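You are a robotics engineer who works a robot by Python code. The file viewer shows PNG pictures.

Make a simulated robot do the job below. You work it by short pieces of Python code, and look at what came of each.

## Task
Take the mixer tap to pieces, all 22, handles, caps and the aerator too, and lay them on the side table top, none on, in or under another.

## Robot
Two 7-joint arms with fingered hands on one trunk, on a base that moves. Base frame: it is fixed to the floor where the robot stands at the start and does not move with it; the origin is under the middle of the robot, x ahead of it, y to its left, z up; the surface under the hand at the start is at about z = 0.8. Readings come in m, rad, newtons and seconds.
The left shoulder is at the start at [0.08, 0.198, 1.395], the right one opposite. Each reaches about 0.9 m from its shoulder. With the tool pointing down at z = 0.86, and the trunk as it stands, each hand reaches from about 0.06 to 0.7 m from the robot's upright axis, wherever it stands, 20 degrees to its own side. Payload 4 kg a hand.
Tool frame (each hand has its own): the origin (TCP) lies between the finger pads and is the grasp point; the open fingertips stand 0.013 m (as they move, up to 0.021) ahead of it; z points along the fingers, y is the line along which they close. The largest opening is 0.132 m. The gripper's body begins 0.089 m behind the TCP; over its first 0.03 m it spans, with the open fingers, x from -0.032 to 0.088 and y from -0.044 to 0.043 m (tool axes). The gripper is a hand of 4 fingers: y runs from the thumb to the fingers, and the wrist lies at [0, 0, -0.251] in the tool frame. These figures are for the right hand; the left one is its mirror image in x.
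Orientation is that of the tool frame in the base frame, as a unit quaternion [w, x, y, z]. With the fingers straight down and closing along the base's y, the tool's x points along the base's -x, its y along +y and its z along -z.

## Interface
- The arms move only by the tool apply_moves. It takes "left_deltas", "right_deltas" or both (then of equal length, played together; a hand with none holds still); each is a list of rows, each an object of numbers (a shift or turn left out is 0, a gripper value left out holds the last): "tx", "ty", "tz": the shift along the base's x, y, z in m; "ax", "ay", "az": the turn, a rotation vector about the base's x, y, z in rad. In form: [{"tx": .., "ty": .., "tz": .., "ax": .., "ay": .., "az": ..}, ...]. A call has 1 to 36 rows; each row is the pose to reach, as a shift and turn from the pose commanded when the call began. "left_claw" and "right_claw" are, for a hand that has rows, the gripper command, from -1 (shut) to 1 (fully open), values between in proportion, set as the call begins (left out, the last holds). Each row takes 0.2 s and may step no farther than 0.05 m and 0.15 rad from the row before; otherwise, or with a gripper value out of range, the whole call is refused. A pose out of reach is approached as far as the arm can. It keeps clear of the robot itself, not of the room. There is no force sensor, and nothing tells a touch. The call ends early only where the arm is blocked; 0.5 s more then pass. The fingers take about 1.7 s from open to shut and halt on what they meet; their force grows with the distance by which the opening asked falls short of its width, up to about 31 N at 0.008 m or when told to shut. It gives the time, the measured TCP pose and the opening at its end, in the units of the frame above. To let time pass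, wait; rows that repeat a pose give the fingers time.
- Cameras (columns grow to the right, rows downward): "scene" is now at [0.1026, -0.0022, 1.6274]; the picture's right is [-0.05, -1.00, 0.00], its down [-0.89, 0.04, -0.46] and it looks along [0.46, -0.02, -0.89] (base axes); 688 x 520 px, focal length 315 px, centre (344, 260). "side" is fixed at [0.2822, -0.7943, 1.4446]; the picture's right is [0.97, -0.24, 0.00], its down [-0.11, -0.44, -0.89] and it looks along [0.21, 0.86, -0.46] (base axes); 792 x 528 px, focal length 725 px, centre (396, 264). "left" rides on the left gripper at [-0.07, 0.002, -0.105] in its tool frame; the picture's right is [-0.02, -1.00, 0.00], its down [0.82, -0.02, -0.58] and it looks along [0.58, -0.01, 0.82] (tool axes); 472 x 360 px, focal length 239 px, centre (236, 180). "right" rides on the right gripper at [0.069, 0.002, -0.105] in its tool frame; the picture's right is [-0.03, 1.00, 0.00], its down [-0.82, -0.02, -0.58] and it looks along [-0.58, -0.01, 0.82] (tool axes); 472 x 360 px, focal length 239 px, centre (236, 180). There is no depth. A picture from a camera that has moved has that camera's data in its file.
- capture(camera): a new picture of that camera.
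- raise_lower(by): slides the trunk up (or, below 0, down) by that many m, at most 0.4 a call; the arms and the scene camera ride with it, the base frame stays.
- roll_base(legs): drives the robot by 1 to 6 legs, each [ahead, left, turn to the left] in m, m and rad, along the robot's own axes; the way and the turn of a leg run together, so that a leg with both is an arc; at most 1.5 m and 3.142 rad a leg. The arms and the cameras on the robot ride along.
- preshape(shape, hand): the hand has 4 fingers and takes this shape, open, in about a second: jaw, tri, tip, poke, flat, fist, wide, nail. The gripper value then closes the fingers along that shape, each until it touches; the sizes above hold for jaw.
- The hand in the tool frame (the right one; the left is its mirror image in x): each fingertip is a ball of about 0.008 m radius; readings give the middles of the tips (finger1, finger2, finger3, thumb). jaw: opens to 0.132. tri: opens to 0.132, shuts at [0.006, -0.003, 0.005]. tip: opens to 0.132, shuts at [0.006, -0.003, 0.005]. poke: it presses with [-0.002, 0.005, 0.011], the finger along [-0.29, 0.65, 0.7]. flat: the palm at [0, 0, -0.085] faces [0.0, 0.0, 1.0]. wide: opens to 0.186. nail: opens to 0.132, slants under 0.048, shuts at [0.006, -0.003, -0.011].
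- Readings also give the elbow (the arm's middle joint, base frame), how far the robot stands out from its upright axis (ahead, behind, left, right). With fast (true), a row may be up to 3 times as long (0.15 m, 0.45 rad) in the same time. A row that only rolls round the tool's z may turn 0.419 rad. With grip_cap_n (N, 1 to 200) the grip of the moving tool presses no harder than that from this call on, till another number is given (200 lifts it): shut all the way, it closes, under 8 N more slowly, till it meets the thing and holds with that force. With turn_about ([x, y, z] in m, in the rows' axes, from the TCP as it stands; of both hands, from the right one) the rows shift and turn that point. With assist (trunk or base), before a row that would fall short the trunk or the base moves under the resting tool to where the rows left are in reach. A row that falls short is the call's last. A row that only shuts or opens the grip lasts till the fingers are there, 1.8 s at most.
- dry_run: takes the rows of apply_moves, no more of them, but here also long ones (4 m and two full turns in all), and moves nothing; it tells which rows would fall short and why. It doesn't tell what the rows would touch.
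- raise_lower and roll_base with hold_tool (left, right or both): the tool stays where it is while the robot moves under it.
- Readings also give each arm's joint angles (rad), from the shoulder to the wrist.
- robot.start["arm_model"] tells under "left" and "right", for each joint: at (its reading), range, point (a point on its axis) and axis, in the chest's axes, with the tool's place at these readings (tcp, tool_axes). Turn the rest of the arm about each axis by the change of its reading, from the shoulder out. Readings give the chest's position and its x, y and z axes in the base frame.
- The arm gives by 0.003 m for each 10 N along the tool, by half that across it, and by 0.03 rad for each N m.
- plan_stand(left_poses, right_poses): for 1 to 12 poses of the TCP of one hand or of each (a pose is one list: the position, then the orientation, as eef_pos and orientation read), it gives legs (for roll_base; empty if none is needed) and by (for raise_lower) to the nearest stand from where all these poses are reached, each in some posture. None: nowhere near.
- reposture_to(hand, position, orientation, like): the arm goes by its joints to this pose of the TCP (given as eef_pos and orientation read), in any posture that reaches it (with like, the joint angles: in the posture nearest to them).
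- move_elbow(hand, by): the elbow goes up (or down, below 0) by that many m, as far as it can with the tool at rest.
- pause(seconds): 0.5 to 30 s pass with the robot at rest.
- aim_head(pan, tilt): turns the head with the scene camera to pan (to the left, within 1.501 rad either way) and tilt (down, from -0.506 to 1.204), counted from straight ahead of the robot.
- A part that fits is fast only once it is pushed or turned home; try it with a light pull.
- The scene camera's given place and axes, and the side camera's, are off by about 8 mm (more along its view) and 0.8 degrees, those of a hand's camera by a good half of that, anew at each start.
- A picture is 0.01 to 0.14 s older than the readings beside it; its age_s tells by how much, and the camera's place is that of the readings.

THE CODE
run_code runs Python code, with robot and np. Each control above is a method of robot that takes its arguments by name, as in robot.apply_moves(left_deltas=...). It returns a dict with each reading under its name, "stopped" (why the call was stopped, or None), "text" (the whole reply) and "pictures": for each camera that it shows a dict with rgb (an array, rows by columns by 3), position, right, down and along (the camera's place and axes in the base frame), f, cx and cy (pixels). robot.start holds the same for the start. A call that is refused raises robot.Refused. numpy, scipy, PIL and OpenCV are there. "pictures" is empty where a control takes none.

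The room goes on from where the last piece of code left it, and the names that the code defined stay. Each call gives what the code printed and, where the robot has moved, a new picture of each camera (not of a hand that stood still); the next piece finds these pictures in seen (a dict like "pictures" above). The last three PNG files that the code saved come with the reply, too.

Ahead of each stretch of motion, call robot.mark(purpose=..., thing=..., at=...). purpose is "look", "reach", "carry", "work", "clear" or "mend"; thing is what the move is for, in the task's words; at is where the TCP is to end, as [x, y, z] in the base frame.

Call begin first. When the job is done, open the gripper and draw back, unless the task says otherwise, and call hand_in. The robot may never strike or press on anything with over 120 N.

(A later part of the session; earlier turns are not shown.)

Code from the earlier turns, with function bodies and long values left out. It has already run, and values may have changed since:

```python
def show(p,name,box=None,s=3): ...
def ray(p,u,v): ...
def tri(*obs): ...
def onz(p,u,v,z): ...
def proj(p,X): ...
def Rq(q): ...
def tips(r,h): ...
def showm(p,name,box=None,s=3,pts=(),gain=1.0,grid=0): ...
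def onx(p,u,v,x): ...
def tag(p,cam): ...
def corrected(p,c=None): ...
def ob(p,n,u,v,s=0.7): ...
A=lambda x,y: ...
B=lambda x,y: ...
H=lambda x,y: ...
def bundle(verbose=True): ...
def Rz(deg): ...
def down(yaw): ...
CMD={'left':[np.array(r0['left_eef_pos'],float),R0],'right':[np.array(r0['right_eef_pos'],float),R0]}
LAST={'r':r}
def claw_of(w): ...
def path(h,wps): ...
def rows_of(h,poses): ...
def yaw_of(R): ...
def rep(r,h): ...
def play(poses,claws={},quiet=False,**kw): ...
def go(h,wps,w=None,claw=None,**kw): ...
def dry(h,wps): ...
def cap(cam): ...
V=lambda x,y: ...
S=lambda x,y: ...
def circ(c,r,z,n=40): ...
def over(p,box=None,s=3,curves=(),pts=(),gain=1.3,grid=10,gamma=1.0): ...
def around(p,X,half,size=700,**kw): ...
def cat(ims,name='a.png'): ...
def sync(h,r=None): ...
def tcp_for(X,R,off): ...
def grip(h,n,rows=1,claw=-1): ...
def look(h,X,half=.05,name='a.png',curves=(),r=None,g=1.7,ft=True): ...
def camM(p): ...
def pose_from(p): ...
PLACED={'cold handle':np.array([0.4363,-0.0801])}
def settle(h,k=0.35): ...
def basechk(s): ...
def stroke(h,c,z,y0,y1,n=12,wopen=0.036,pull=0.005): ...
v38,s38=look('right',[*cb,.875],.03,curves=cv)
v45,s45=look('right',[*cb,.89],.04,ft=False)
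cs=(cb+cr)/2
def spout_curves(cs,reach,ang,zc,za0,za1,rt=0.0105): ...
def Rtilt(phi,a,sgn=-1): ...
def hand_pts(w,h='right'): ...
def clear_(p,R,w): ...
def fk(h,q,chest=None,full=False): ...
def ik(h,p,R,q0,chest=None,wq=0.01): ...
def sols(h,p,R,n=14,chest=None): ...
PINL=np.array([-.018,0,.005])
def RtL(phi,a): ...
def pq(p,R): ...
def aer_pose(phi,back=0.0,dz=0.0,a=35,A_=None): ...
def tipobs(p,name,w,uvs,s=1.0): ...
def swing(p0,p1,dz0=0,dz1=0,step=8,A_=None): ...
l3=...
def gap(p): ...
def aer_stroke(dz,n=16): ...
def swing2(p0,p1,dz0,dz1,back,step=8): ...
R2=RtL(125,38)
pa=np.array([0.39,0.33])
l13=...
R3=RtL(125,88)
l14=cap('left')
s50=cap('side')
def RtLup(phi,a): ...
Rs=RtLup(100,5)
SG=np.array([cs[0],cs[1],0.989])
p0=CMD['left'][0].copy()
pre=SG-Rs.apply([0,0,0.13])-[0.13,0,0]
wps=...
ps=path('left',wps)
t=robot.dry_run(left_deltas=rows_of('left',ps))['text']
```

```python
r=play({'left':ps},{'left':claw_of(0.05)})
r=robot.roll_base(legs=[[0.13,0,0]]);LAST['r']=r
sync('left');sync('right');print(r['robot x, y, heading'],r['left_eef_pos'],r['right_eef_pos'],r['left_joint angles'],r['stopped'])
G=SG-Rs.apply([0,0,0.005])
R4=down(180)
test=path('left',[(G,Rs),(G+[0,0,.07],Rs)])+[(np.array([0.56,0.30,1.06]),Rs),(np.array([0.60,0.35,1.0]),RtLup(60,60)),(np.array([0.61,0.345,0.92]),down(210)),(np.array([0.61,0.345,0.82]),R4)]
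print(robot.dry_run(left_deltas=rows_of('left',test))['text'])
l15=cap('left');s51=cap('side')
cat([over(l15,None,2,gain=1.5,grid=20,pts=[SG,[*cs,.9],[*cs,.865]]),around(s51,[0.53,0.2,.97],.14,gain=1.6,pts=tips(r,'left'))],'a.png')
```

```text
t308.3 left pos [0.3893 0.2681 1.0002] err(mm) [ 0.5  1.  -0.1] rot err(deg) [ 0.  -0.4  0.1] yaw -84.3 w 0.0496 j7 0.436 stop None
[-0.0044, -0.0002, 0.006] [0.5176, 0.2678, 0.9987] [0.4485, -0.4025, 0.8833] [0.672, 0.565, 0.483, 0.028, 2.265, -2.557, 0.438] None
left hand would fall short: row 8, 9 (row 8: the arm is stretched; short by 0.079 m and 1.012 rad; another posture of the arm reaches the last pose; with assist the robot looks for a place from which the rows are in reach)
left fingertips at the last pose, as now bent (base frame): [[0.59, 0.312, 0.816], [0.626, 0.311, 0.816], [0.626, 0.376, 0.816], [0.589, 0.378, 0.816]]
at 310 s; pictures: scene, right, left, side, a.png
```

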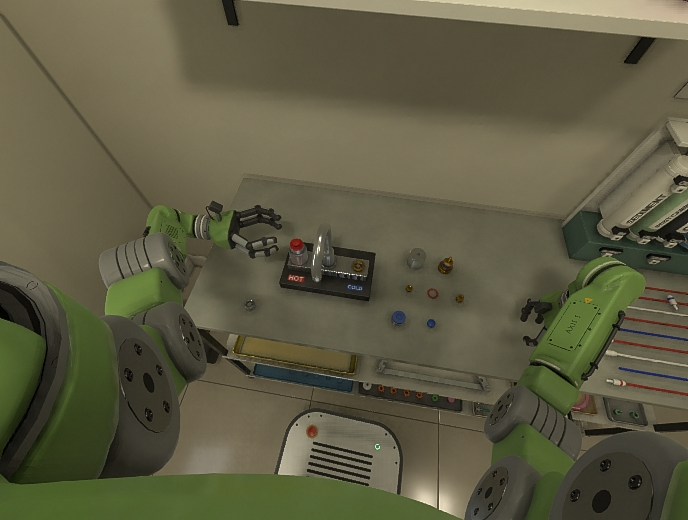

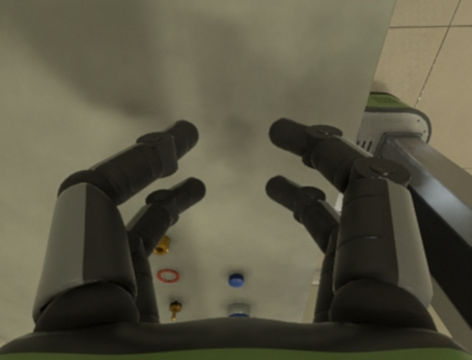

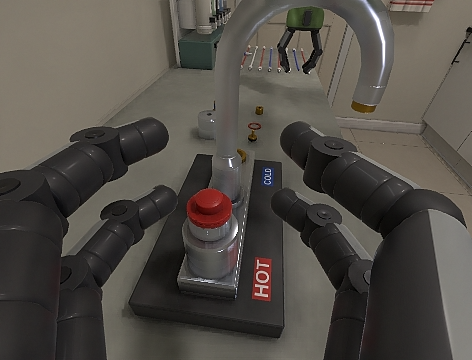

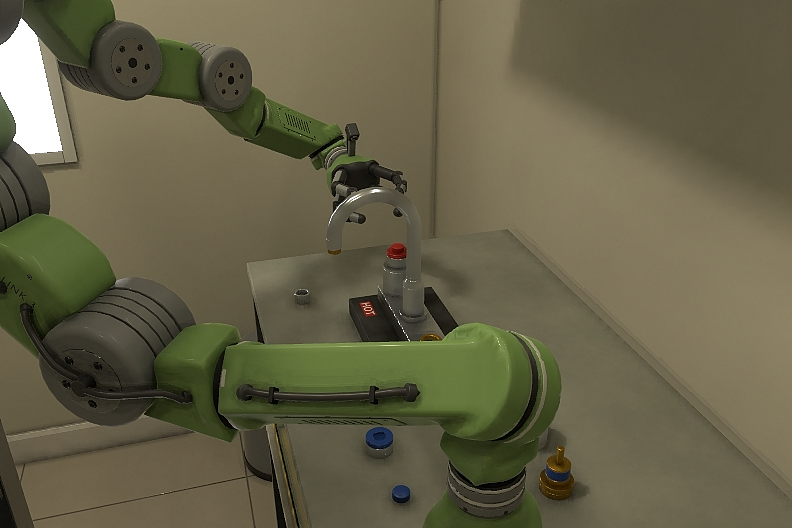

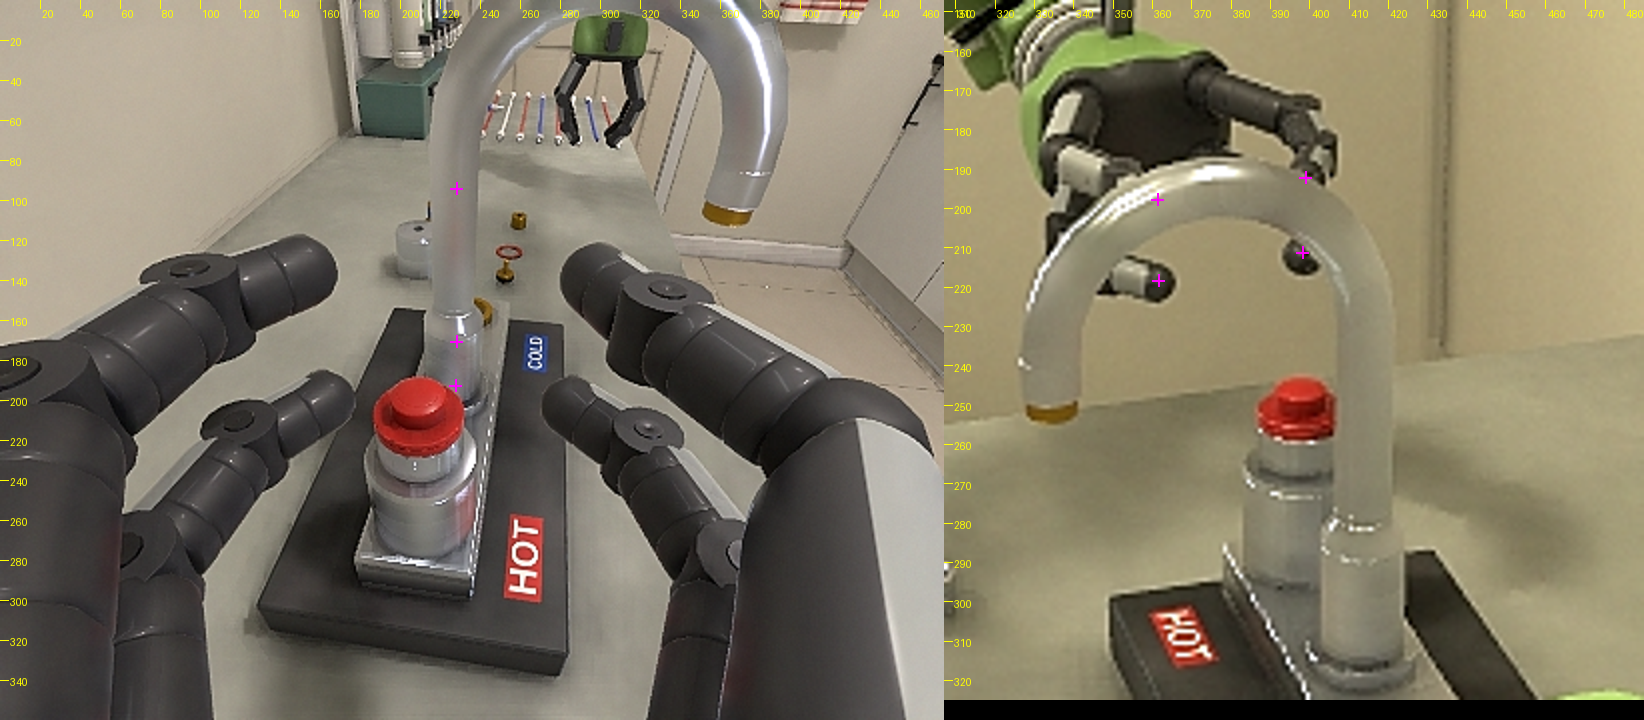

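```python
carry=[(np.array([0.52,0.26,1.075]),RtLup(100,15)),(np.array([0.52,0.33,1.03]),RtLup(100,55)),(np.array([0.55,0.35,0.97]),down(-105)),(np.array([0.59,0.35,0.92]),down(-170)),(np.array([0.60,0.345,0.87]),down(-180)),(np.array([0.60,0.345,0.82]),down(-180))]
test=path('left',[(G,Rs),(G+[0,0,.085],Rs)])+carry
print(len(test));print(robot.dry_run(left_deltas=rows_of('left',test))['text'])
```

```text
13
every row is in reach
left fingertips at the last pose, as now bent (base frame): [[0.58, 0.312, 0.816], [0.616, 0.311, 0.816], [0.616, 0.376, 0.816], [0.579, 0.378, 0.816]]
at 310 s; pictures: scene, side
```

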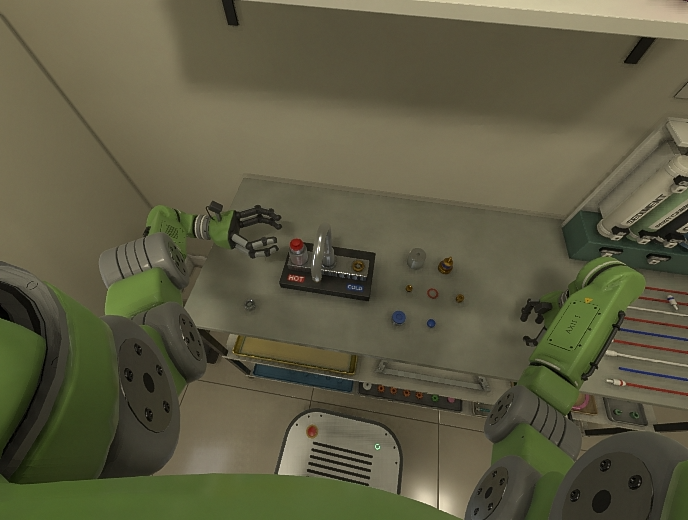

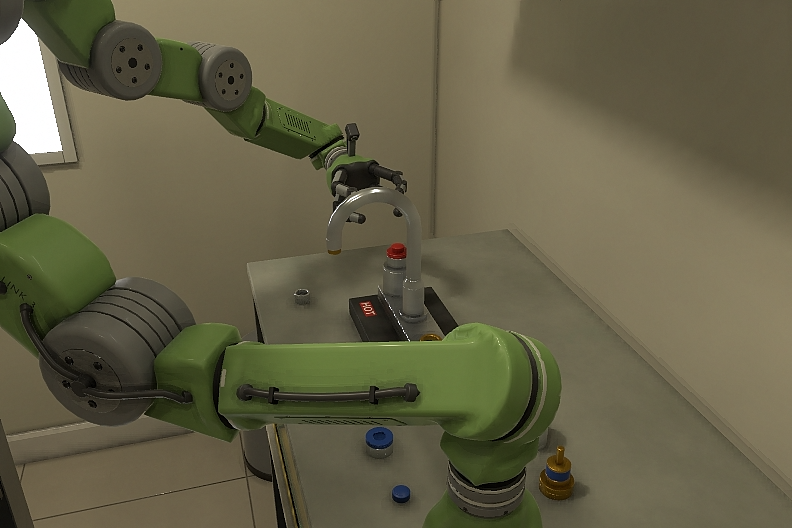

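```python
Rs=RtLup(100,3.5)
SG=np.array([cs[0]+0.0005,cs[1],0.990]);G=SG-Rs.apply([0,0,0.005])
r=go('left',[(G-Rs.apply([0,0,0.03])+[0,0,.002],Rs,0.025),(G,Rs,0.011)])
l16=cap('left');s52=cap('side')
cat([over(l16,(130,60,330,330),3,gain=1.5,grid=20,pts=[SG,[*cs,.9],[*cs,.865]]+list(tips(r,'left'))),around(s52,[0.53,0.17,.97],.09,size=810,gain=1.6,pts=tips(r,'left'))],'a.png')
print(pose_from(l16)[0].round(4),G)
```

```text
t312.1 left pos [0.5385 0.143  0.9903] err(mm) [-2.4 -1.5 -0. ] rot err(deg) [-0.1 -0.3 -0.3] yaw -85.1 w 0.0496 j7 0.407 stop None
[0.5389 0.1431 0.9916] [0.54093338 0.14446485 0.99030524]
at 312 s; pictures: scene, left, side, a.png
```

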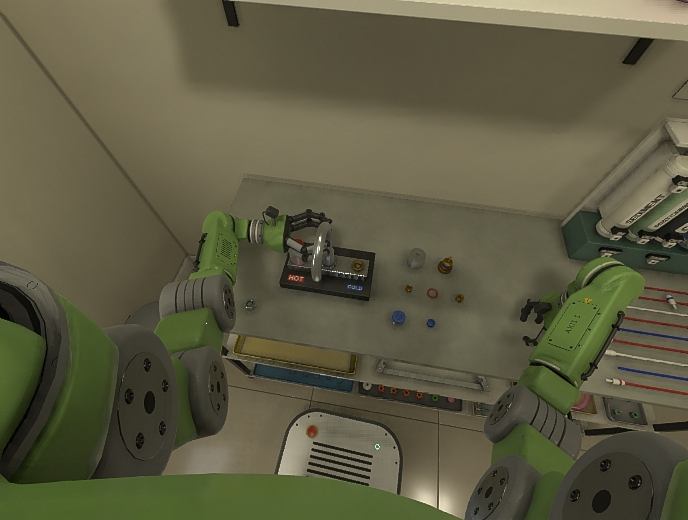

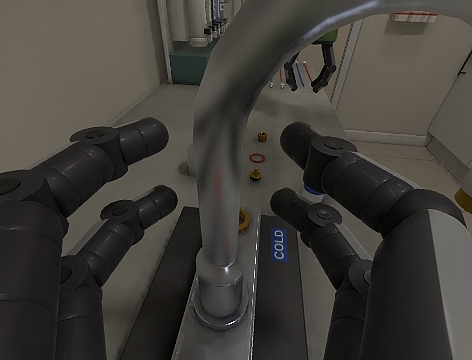

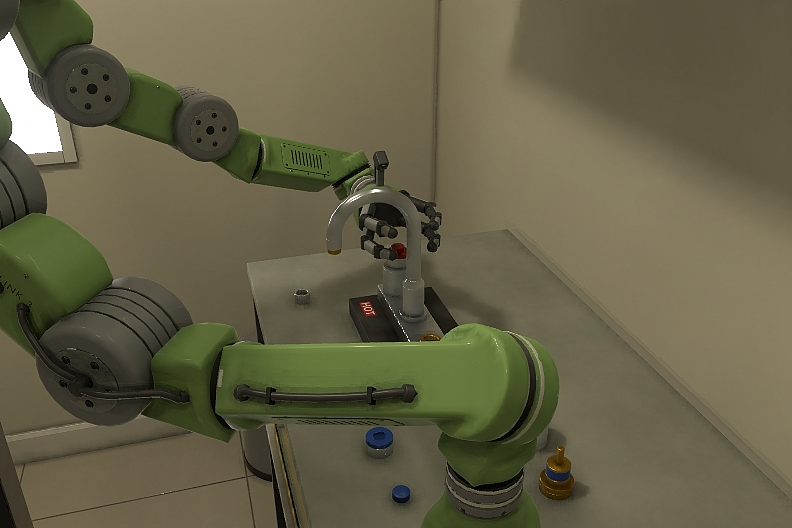

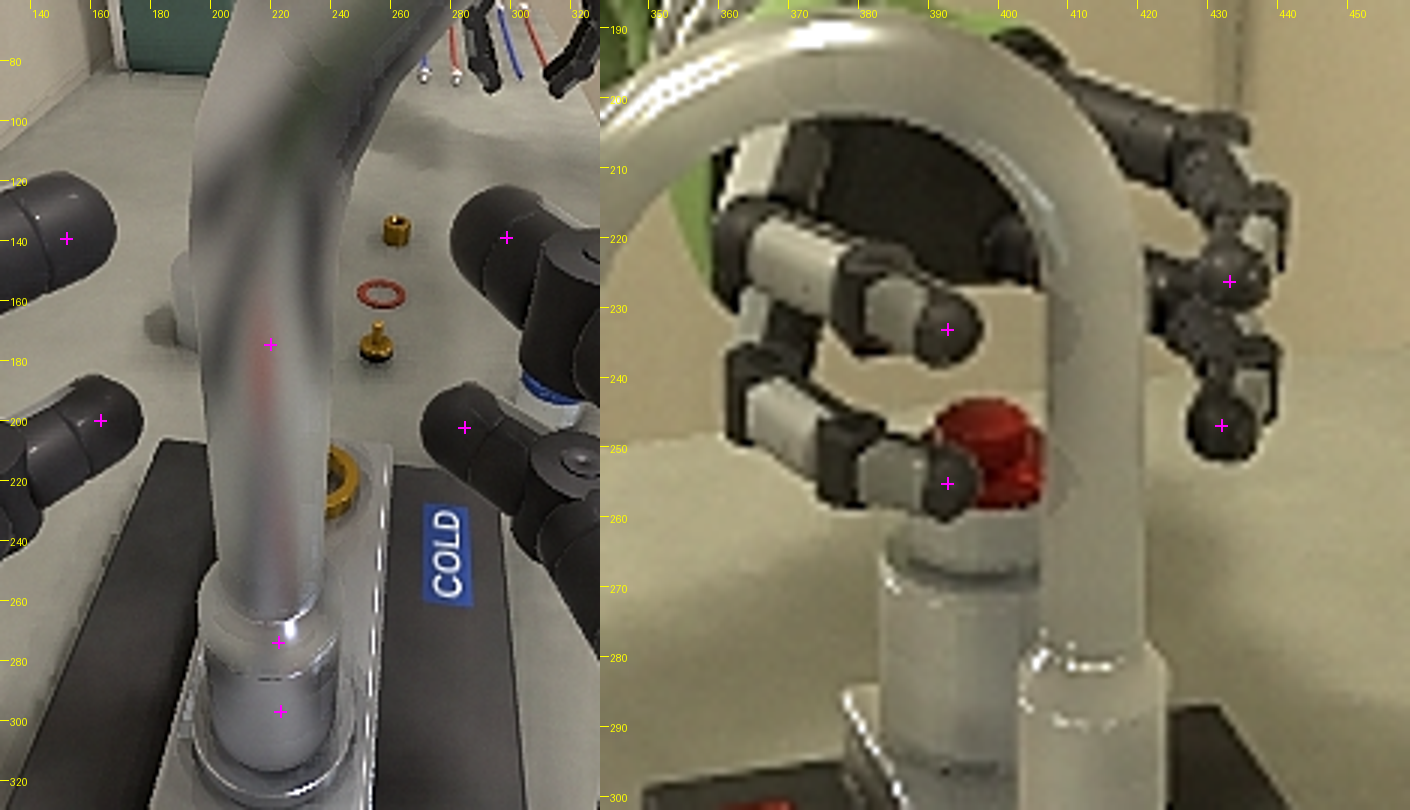

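```python
CMD['left'][0]+=[-0.003,-0.001,0.0]
r=go('left',[(G,Rs)],w=0.03,quiet=True)
r=grip('left',28,rows=1)
robot.mark(purpose="work",thing="spout",at=list(G+[0,0,.008]))
r=go('left',[(G+[0,0,.006],None,0.002)])
print(r['left_fingertips'])
l17=cap('left');s53=cap('side')
cat([over(l17,(130,60,330,350),2.8,gain=1.5,grid=20),around(s53,[0.54,0.14,.90],.06,size=810,gain=1.6)],'a.png')
```

```text
t314.2 left pos [0.542  0.144  0.9892] err(mm) [ 1.1 -0.5 -1.1] rot err(deg) [-0.1 -0.4 -0.4] yaw -86.2 w 0.017 j7 0.396 stop None
[[-0.0183, 0.015, 0.0048], [0.0176, 0.0157, 0.0048], [0.0178, -0.0158, 0.0037], [-0.0178, -0.0164, 0.0052]]
t315.0 left pos [0.5419 0.144  0.9897] err(mm) [ 1.  -0.5 -6.6] rot err(deg) [ 0.3  0.1 -0.4] yaw -80.0 w 0.0177 j7 0.414 stop None
[[-0.0183, 0.015, 0.0048], [0.0176, 0.0157, 0.0048], [0.0178, -0.0158, 0.0037], [-0.0178, -0.0164, 0.0052]]
at 315 s; pictures: scene, left, side, a.png
```

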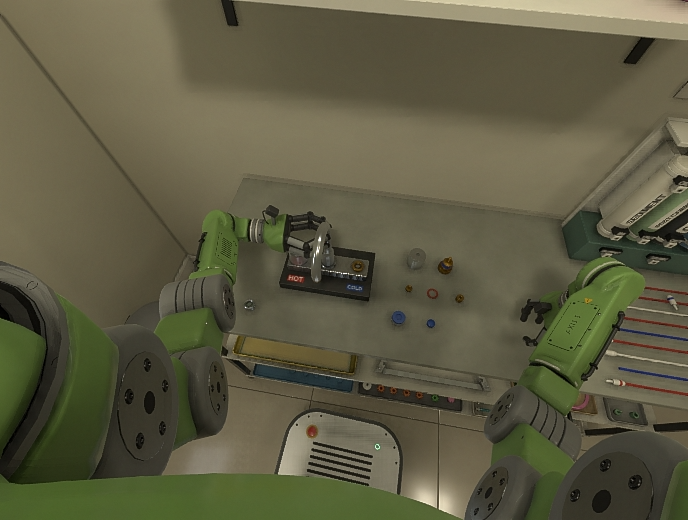

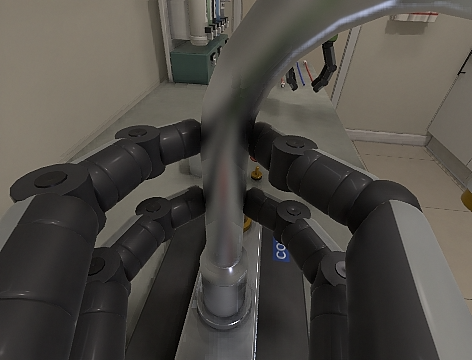

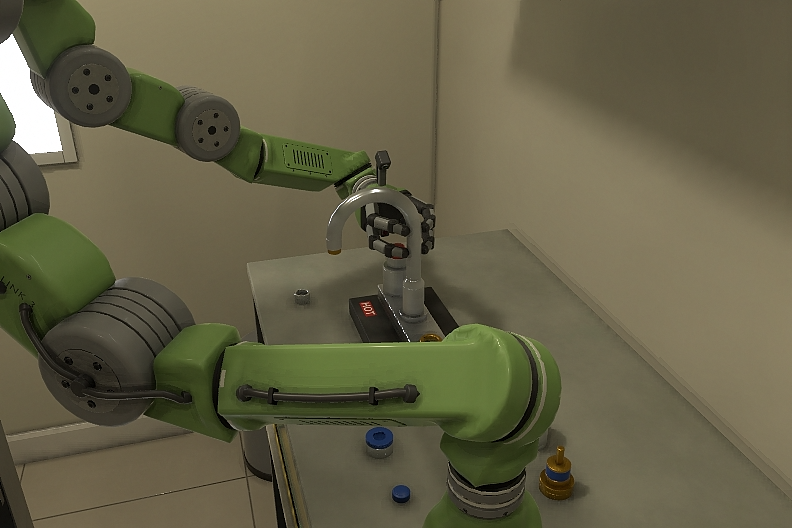

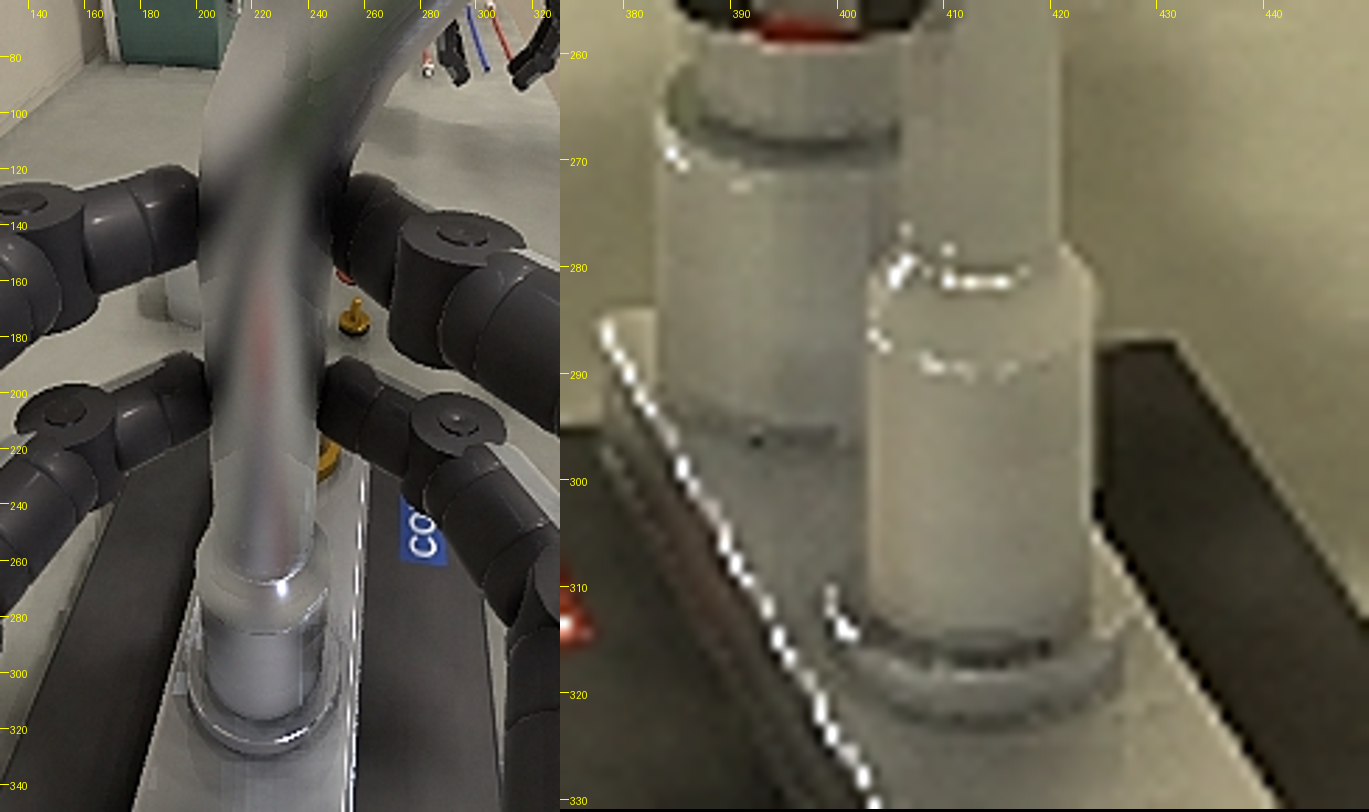

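```python
r=go('left',[(G+[0,0,.0],None,0.003)])
l18=cap('left')
cat([over(l17,(180,250,270,345),8.5,gain=2.0),over(l16,(175,250,265,345),8.5,gain=2.0)],'a.png')
cat([around(l3,[*cs,.885],.04,gain=1.7,size=750),around(l13,[*cs,.885],.04,gain=1.7,size=750)],'b.png')
cat([around(v38,[*cs,.875],.04,gain=1.7,size=750),around(v45,[*cs,.875],.04,gain=1.7,size=750)],'c.png')
```

```text
t315.8 left pos [0.5422 0.1453 0.9917] err(mm) [1.3 0.8 1.4] rot err(deg) [ 0.3 -0.3 -0.3] yaw -85.1 w 0.0162 j7 0.405 stop None
at 316 s; pictures: scene, left, side, a.png, b.png, c.png
```

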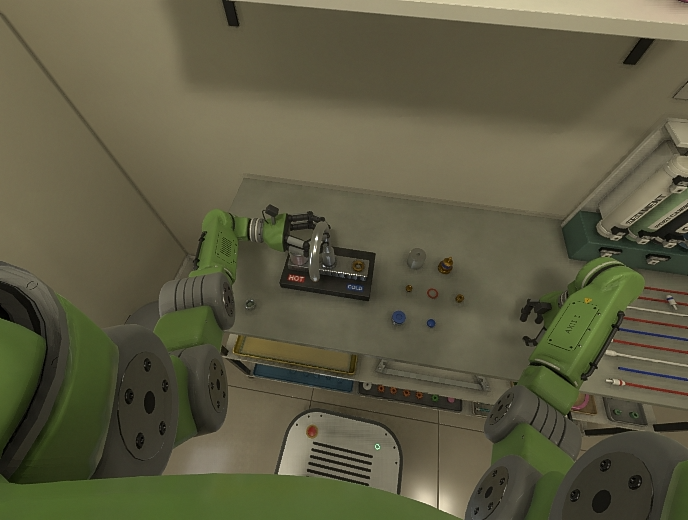

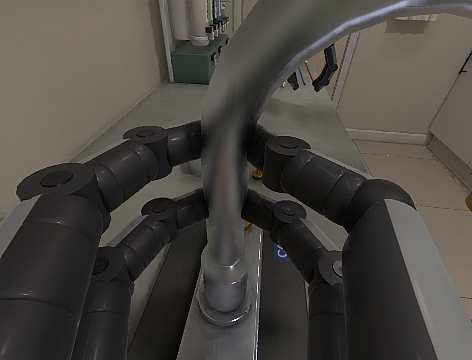

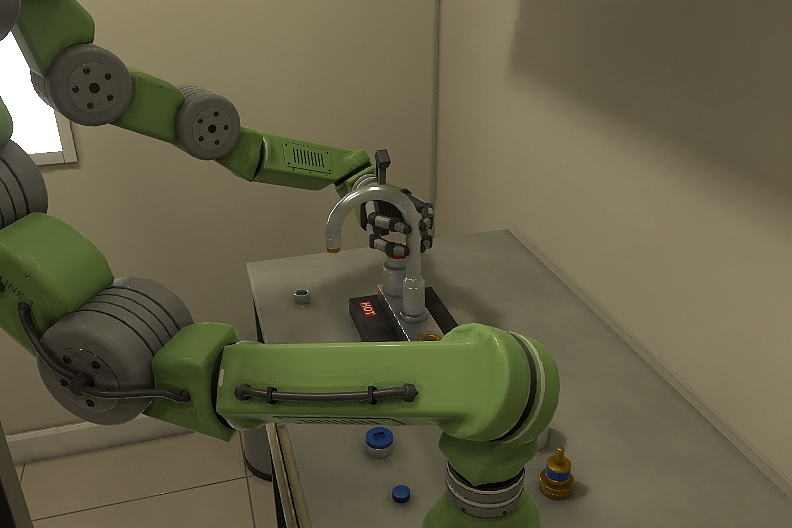

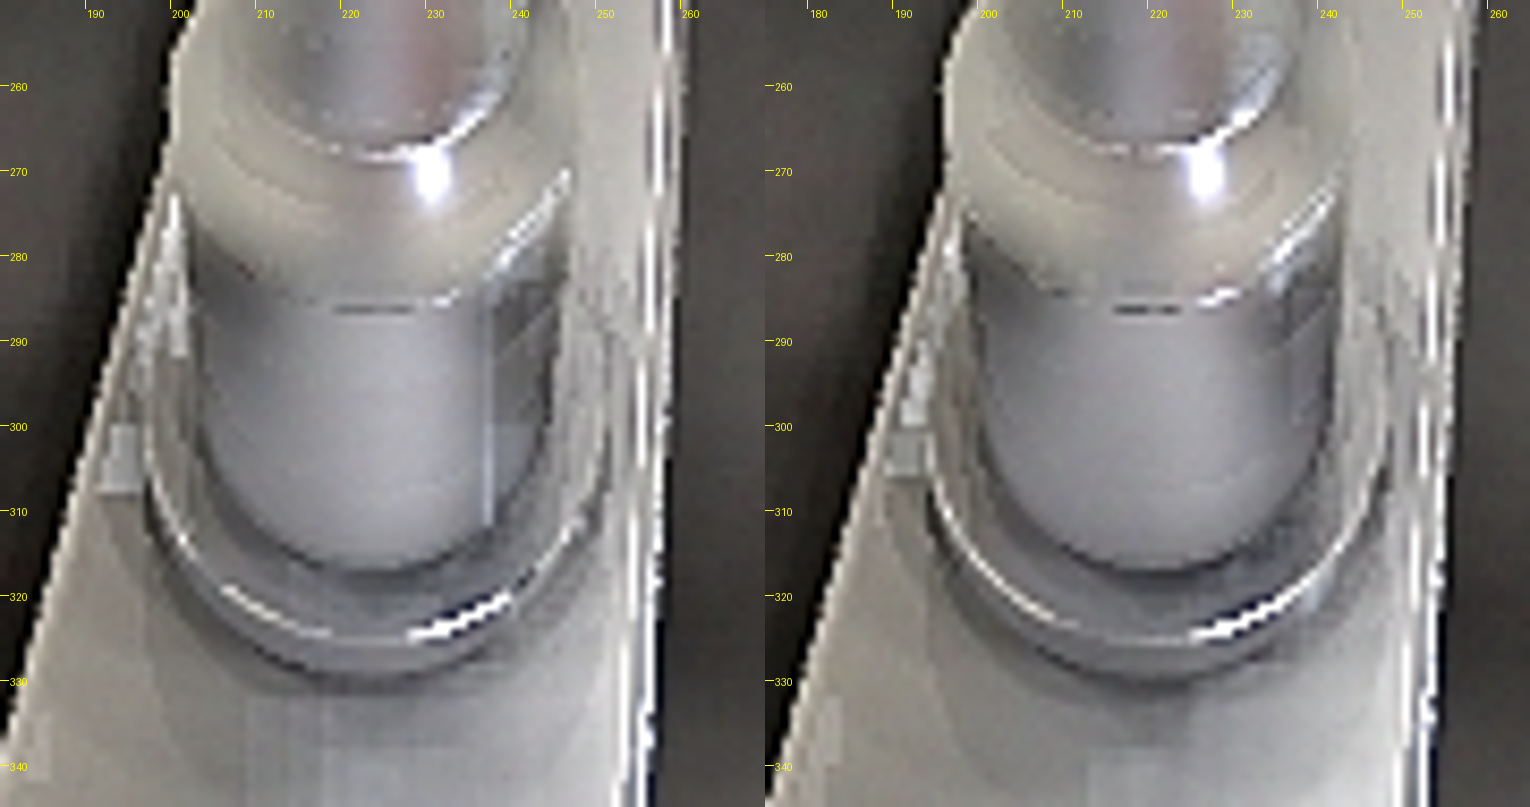

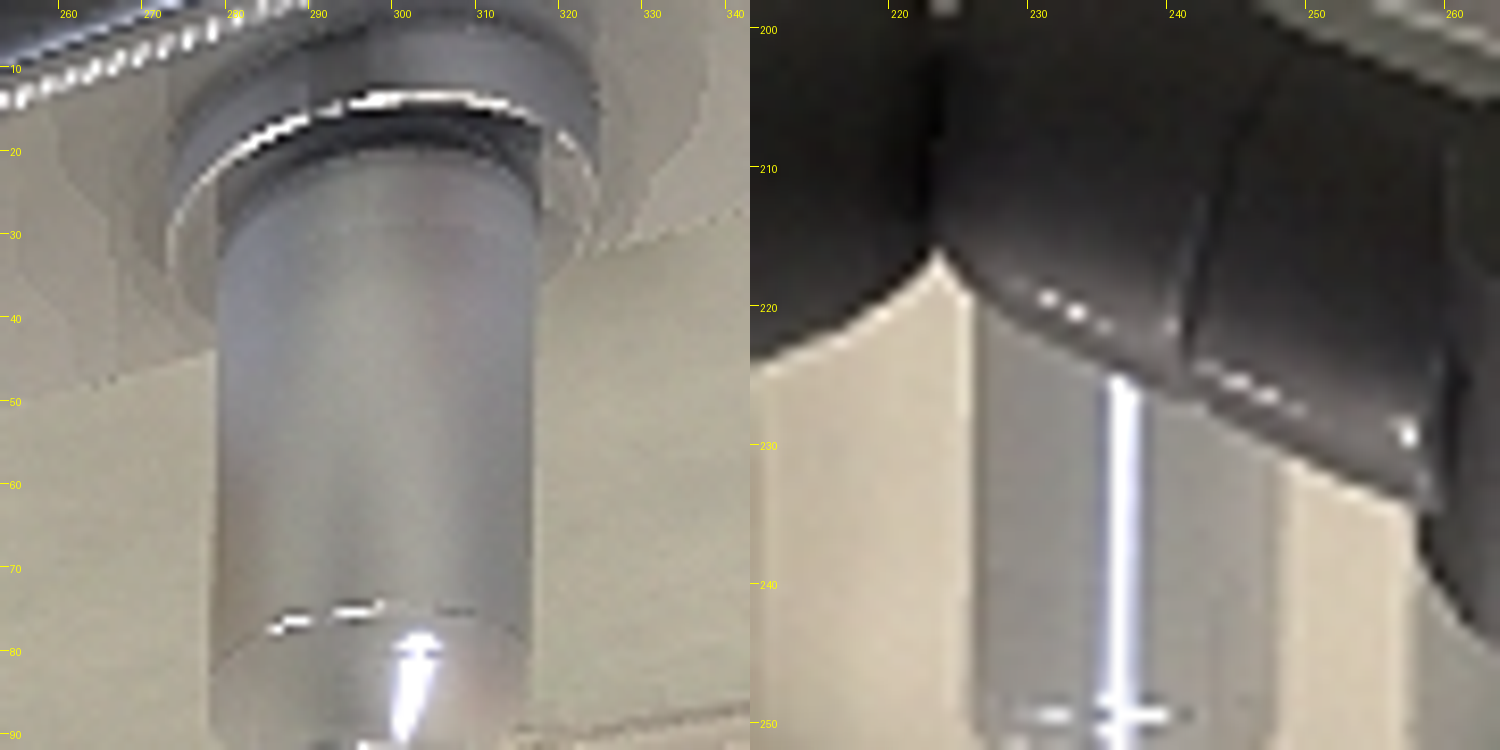

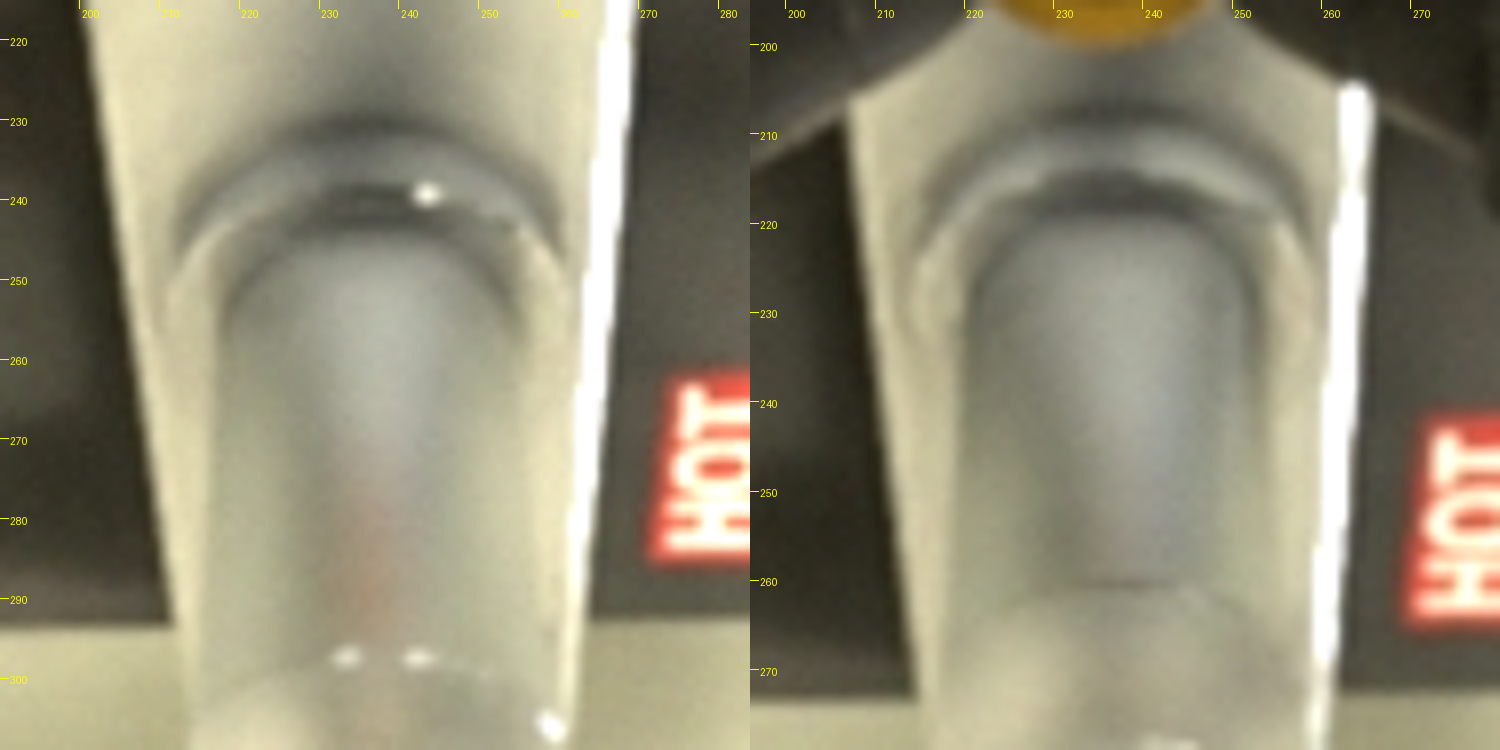

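```python
s54=cap('side')
cat([over(s,(320,180,435,330),4.6,gain=1.6) for s in (s52,s53,s54)],'a.png')
cat([over(p,(130,0,472,360),2.2,gain=1.6,grid=20) for p in (l17,l18)],'b.png')
print(LAST['r']['left_fingertips'],pose_from(l17)[0].round(4),pose_from(l18)[0].round(4))
```

```text
[[-0.0184, 0.0111, 0.0025], [0.0172, 0.0112, 0.0032], [0.0179, -0.0136, 0.0029], [-0.0179, -0.0117, 0.0038]] [0.5417 0.1444 0.991 ] [0.5427 0.1466 0.9923]
at 316 s; pictures: a.png, b.png
```

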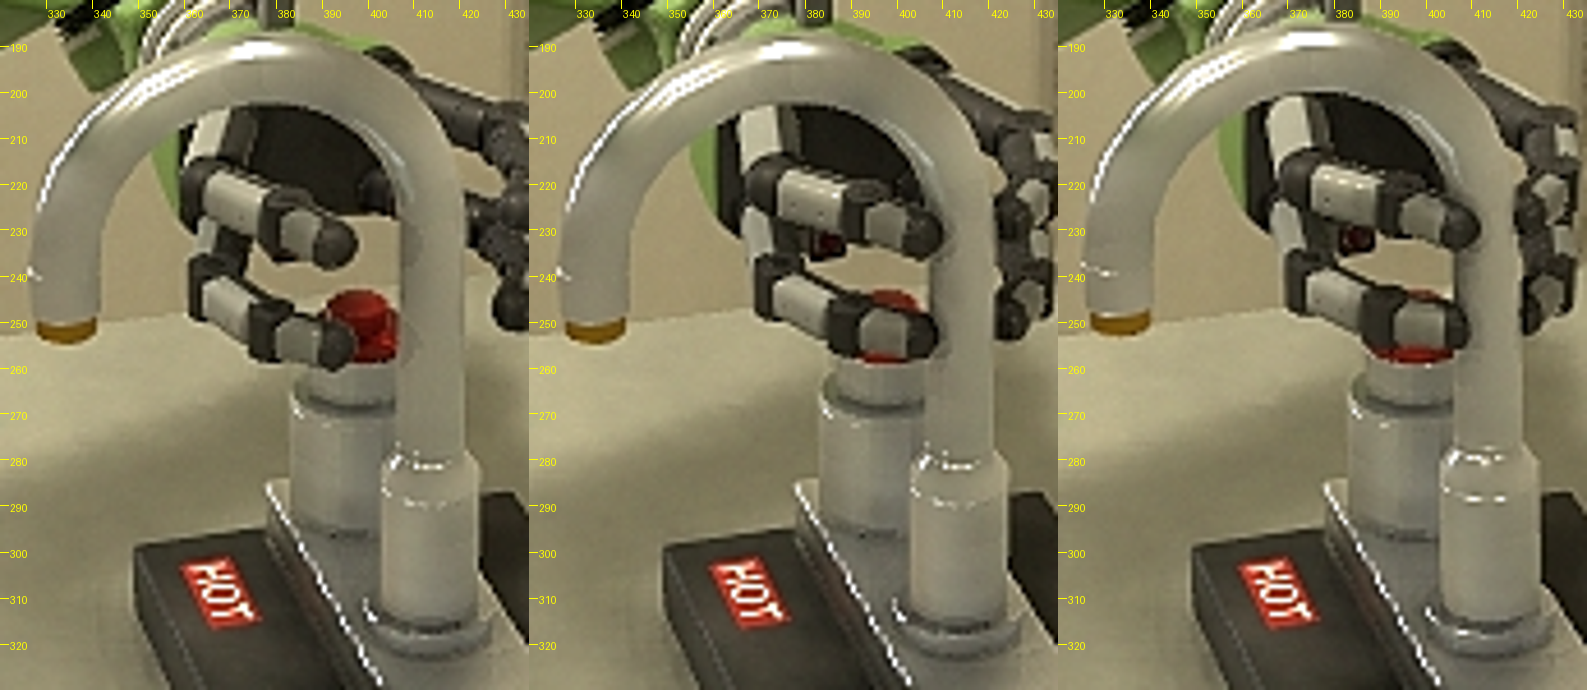

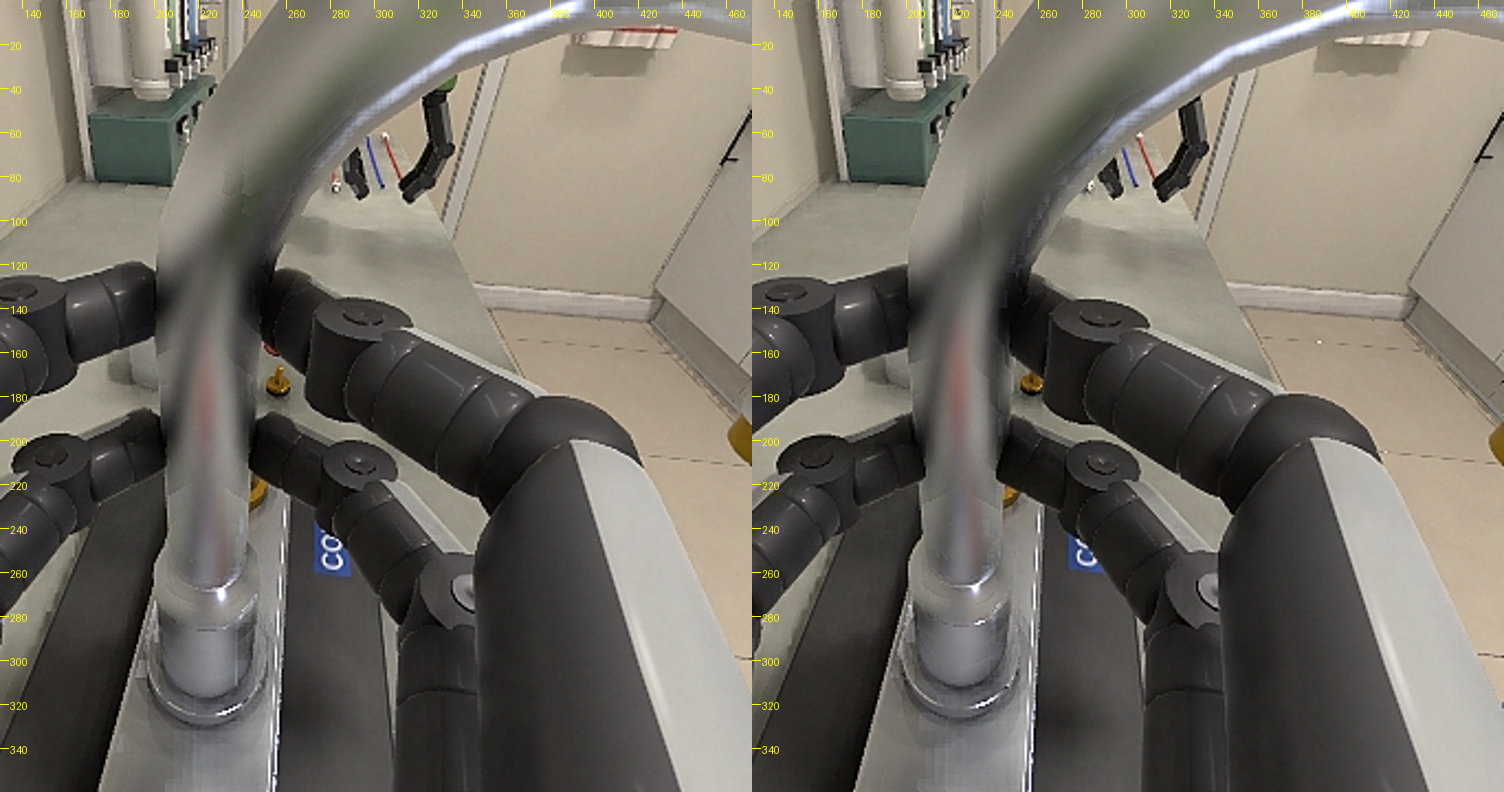

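```python
robot.mark(purpose="carry",thing="spout",at=list(G+[0,0,.08]))
G2=G+[0.0005,-0.0045,0]
r=go('left',[(G2+[0,0,.003],None),(G2+[0,0,.016],None,0.004)],claw=-1,grip_cap_n=15)
print(r['left_fingertips'])
l19=cap('left');s55=cap('side')
cat([over(l19,(130,60,330,350),2.8,gain=1.5,grid=20),over(s55,(320,165,440,330),4.9,gain=1.6)],'a.png')
```

```text
t317.1 left pos [0.543  0.1423 1.0049] err(mm) [ 1.6  2.3 -1.4] rot err(deg) [ 0.7 -0.1 -0.1] yaw -82.7 w 0.0153 j7 0.461 stop None
[[-0.0184, 0.0122, 0.0034], [0.0177, 0.0124, 0.0026], [0.0179, -0.0136, 0.0029], [-0.0179, -0.0127, 0.0036]]
at 317 s; pictures: scene, left, side, a.png
```

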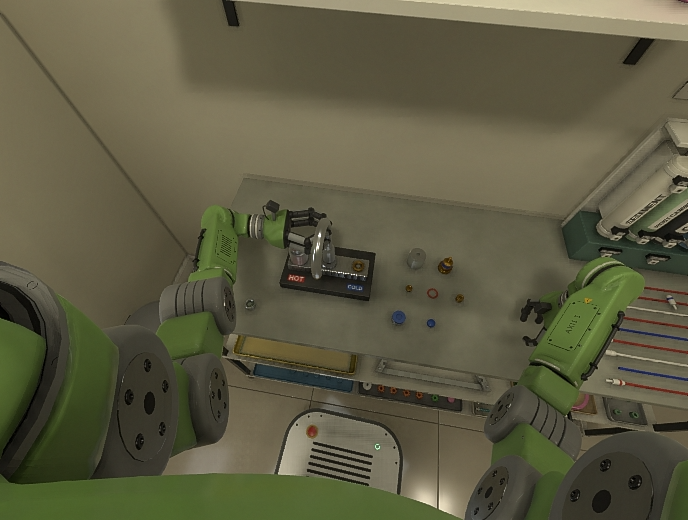

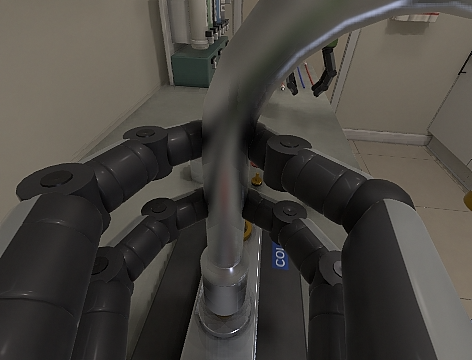

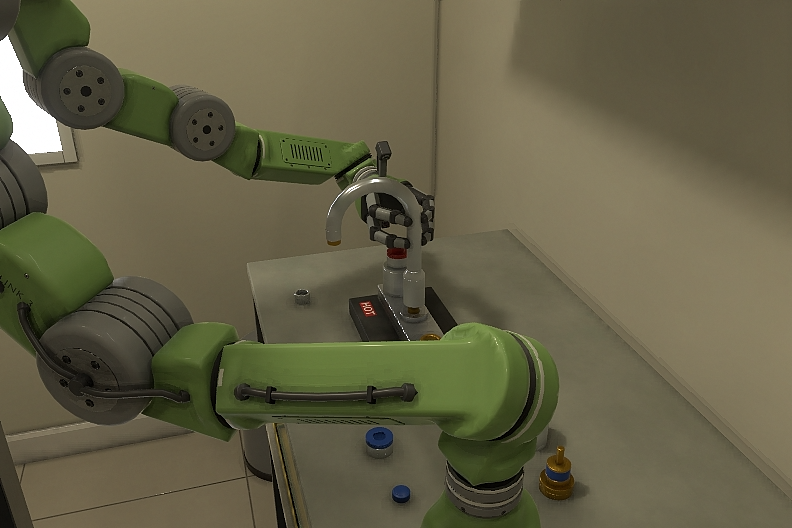

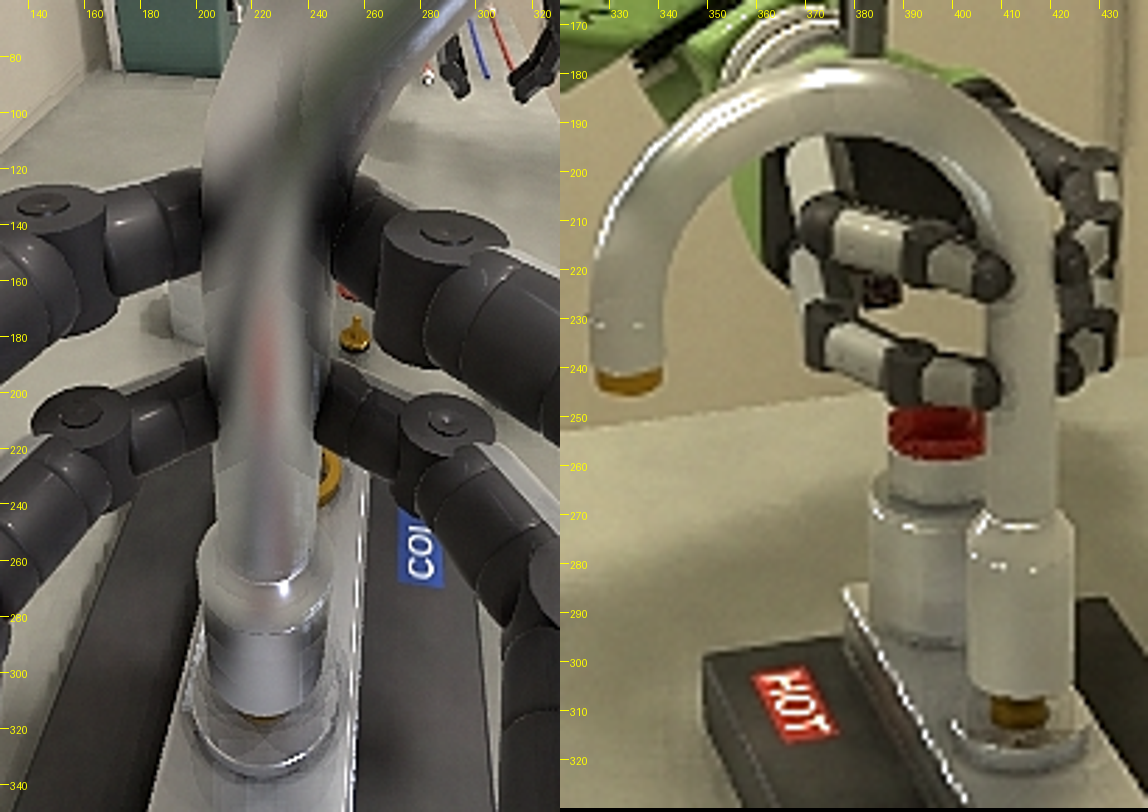

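```python
r=go('left',[(G2+[0,0,.05],None,0.007),(G2+[0,0,.075],None,0.012)])
print(r['left_fingertips'])
l20=cap('left');s56=cap('side')
cat([over(l20,(150,200,310,360),5,gain=1.7,grid=20),around(s56,[*cs,.905],.065,size=800,gain=1.6)],'a.png')
```

```text
t319.2 left pos [0.5422 0.1409 1.0651] err(mm) [ 0.8  0.9 -0.2] rot err(deg) [-0.2 -0.4 -0.3] yaw -87.2 w 0.0067 j7 0.648 stop None
[[-0.018, 0.0032, 0.0018], [0.0175, 0.0057, 0.0012], [0.018, -0.0062, 0.0019], [-0.0182, -0.0059, 0.003]]
at 321 s; pictures: scene, left, side, a.png
```

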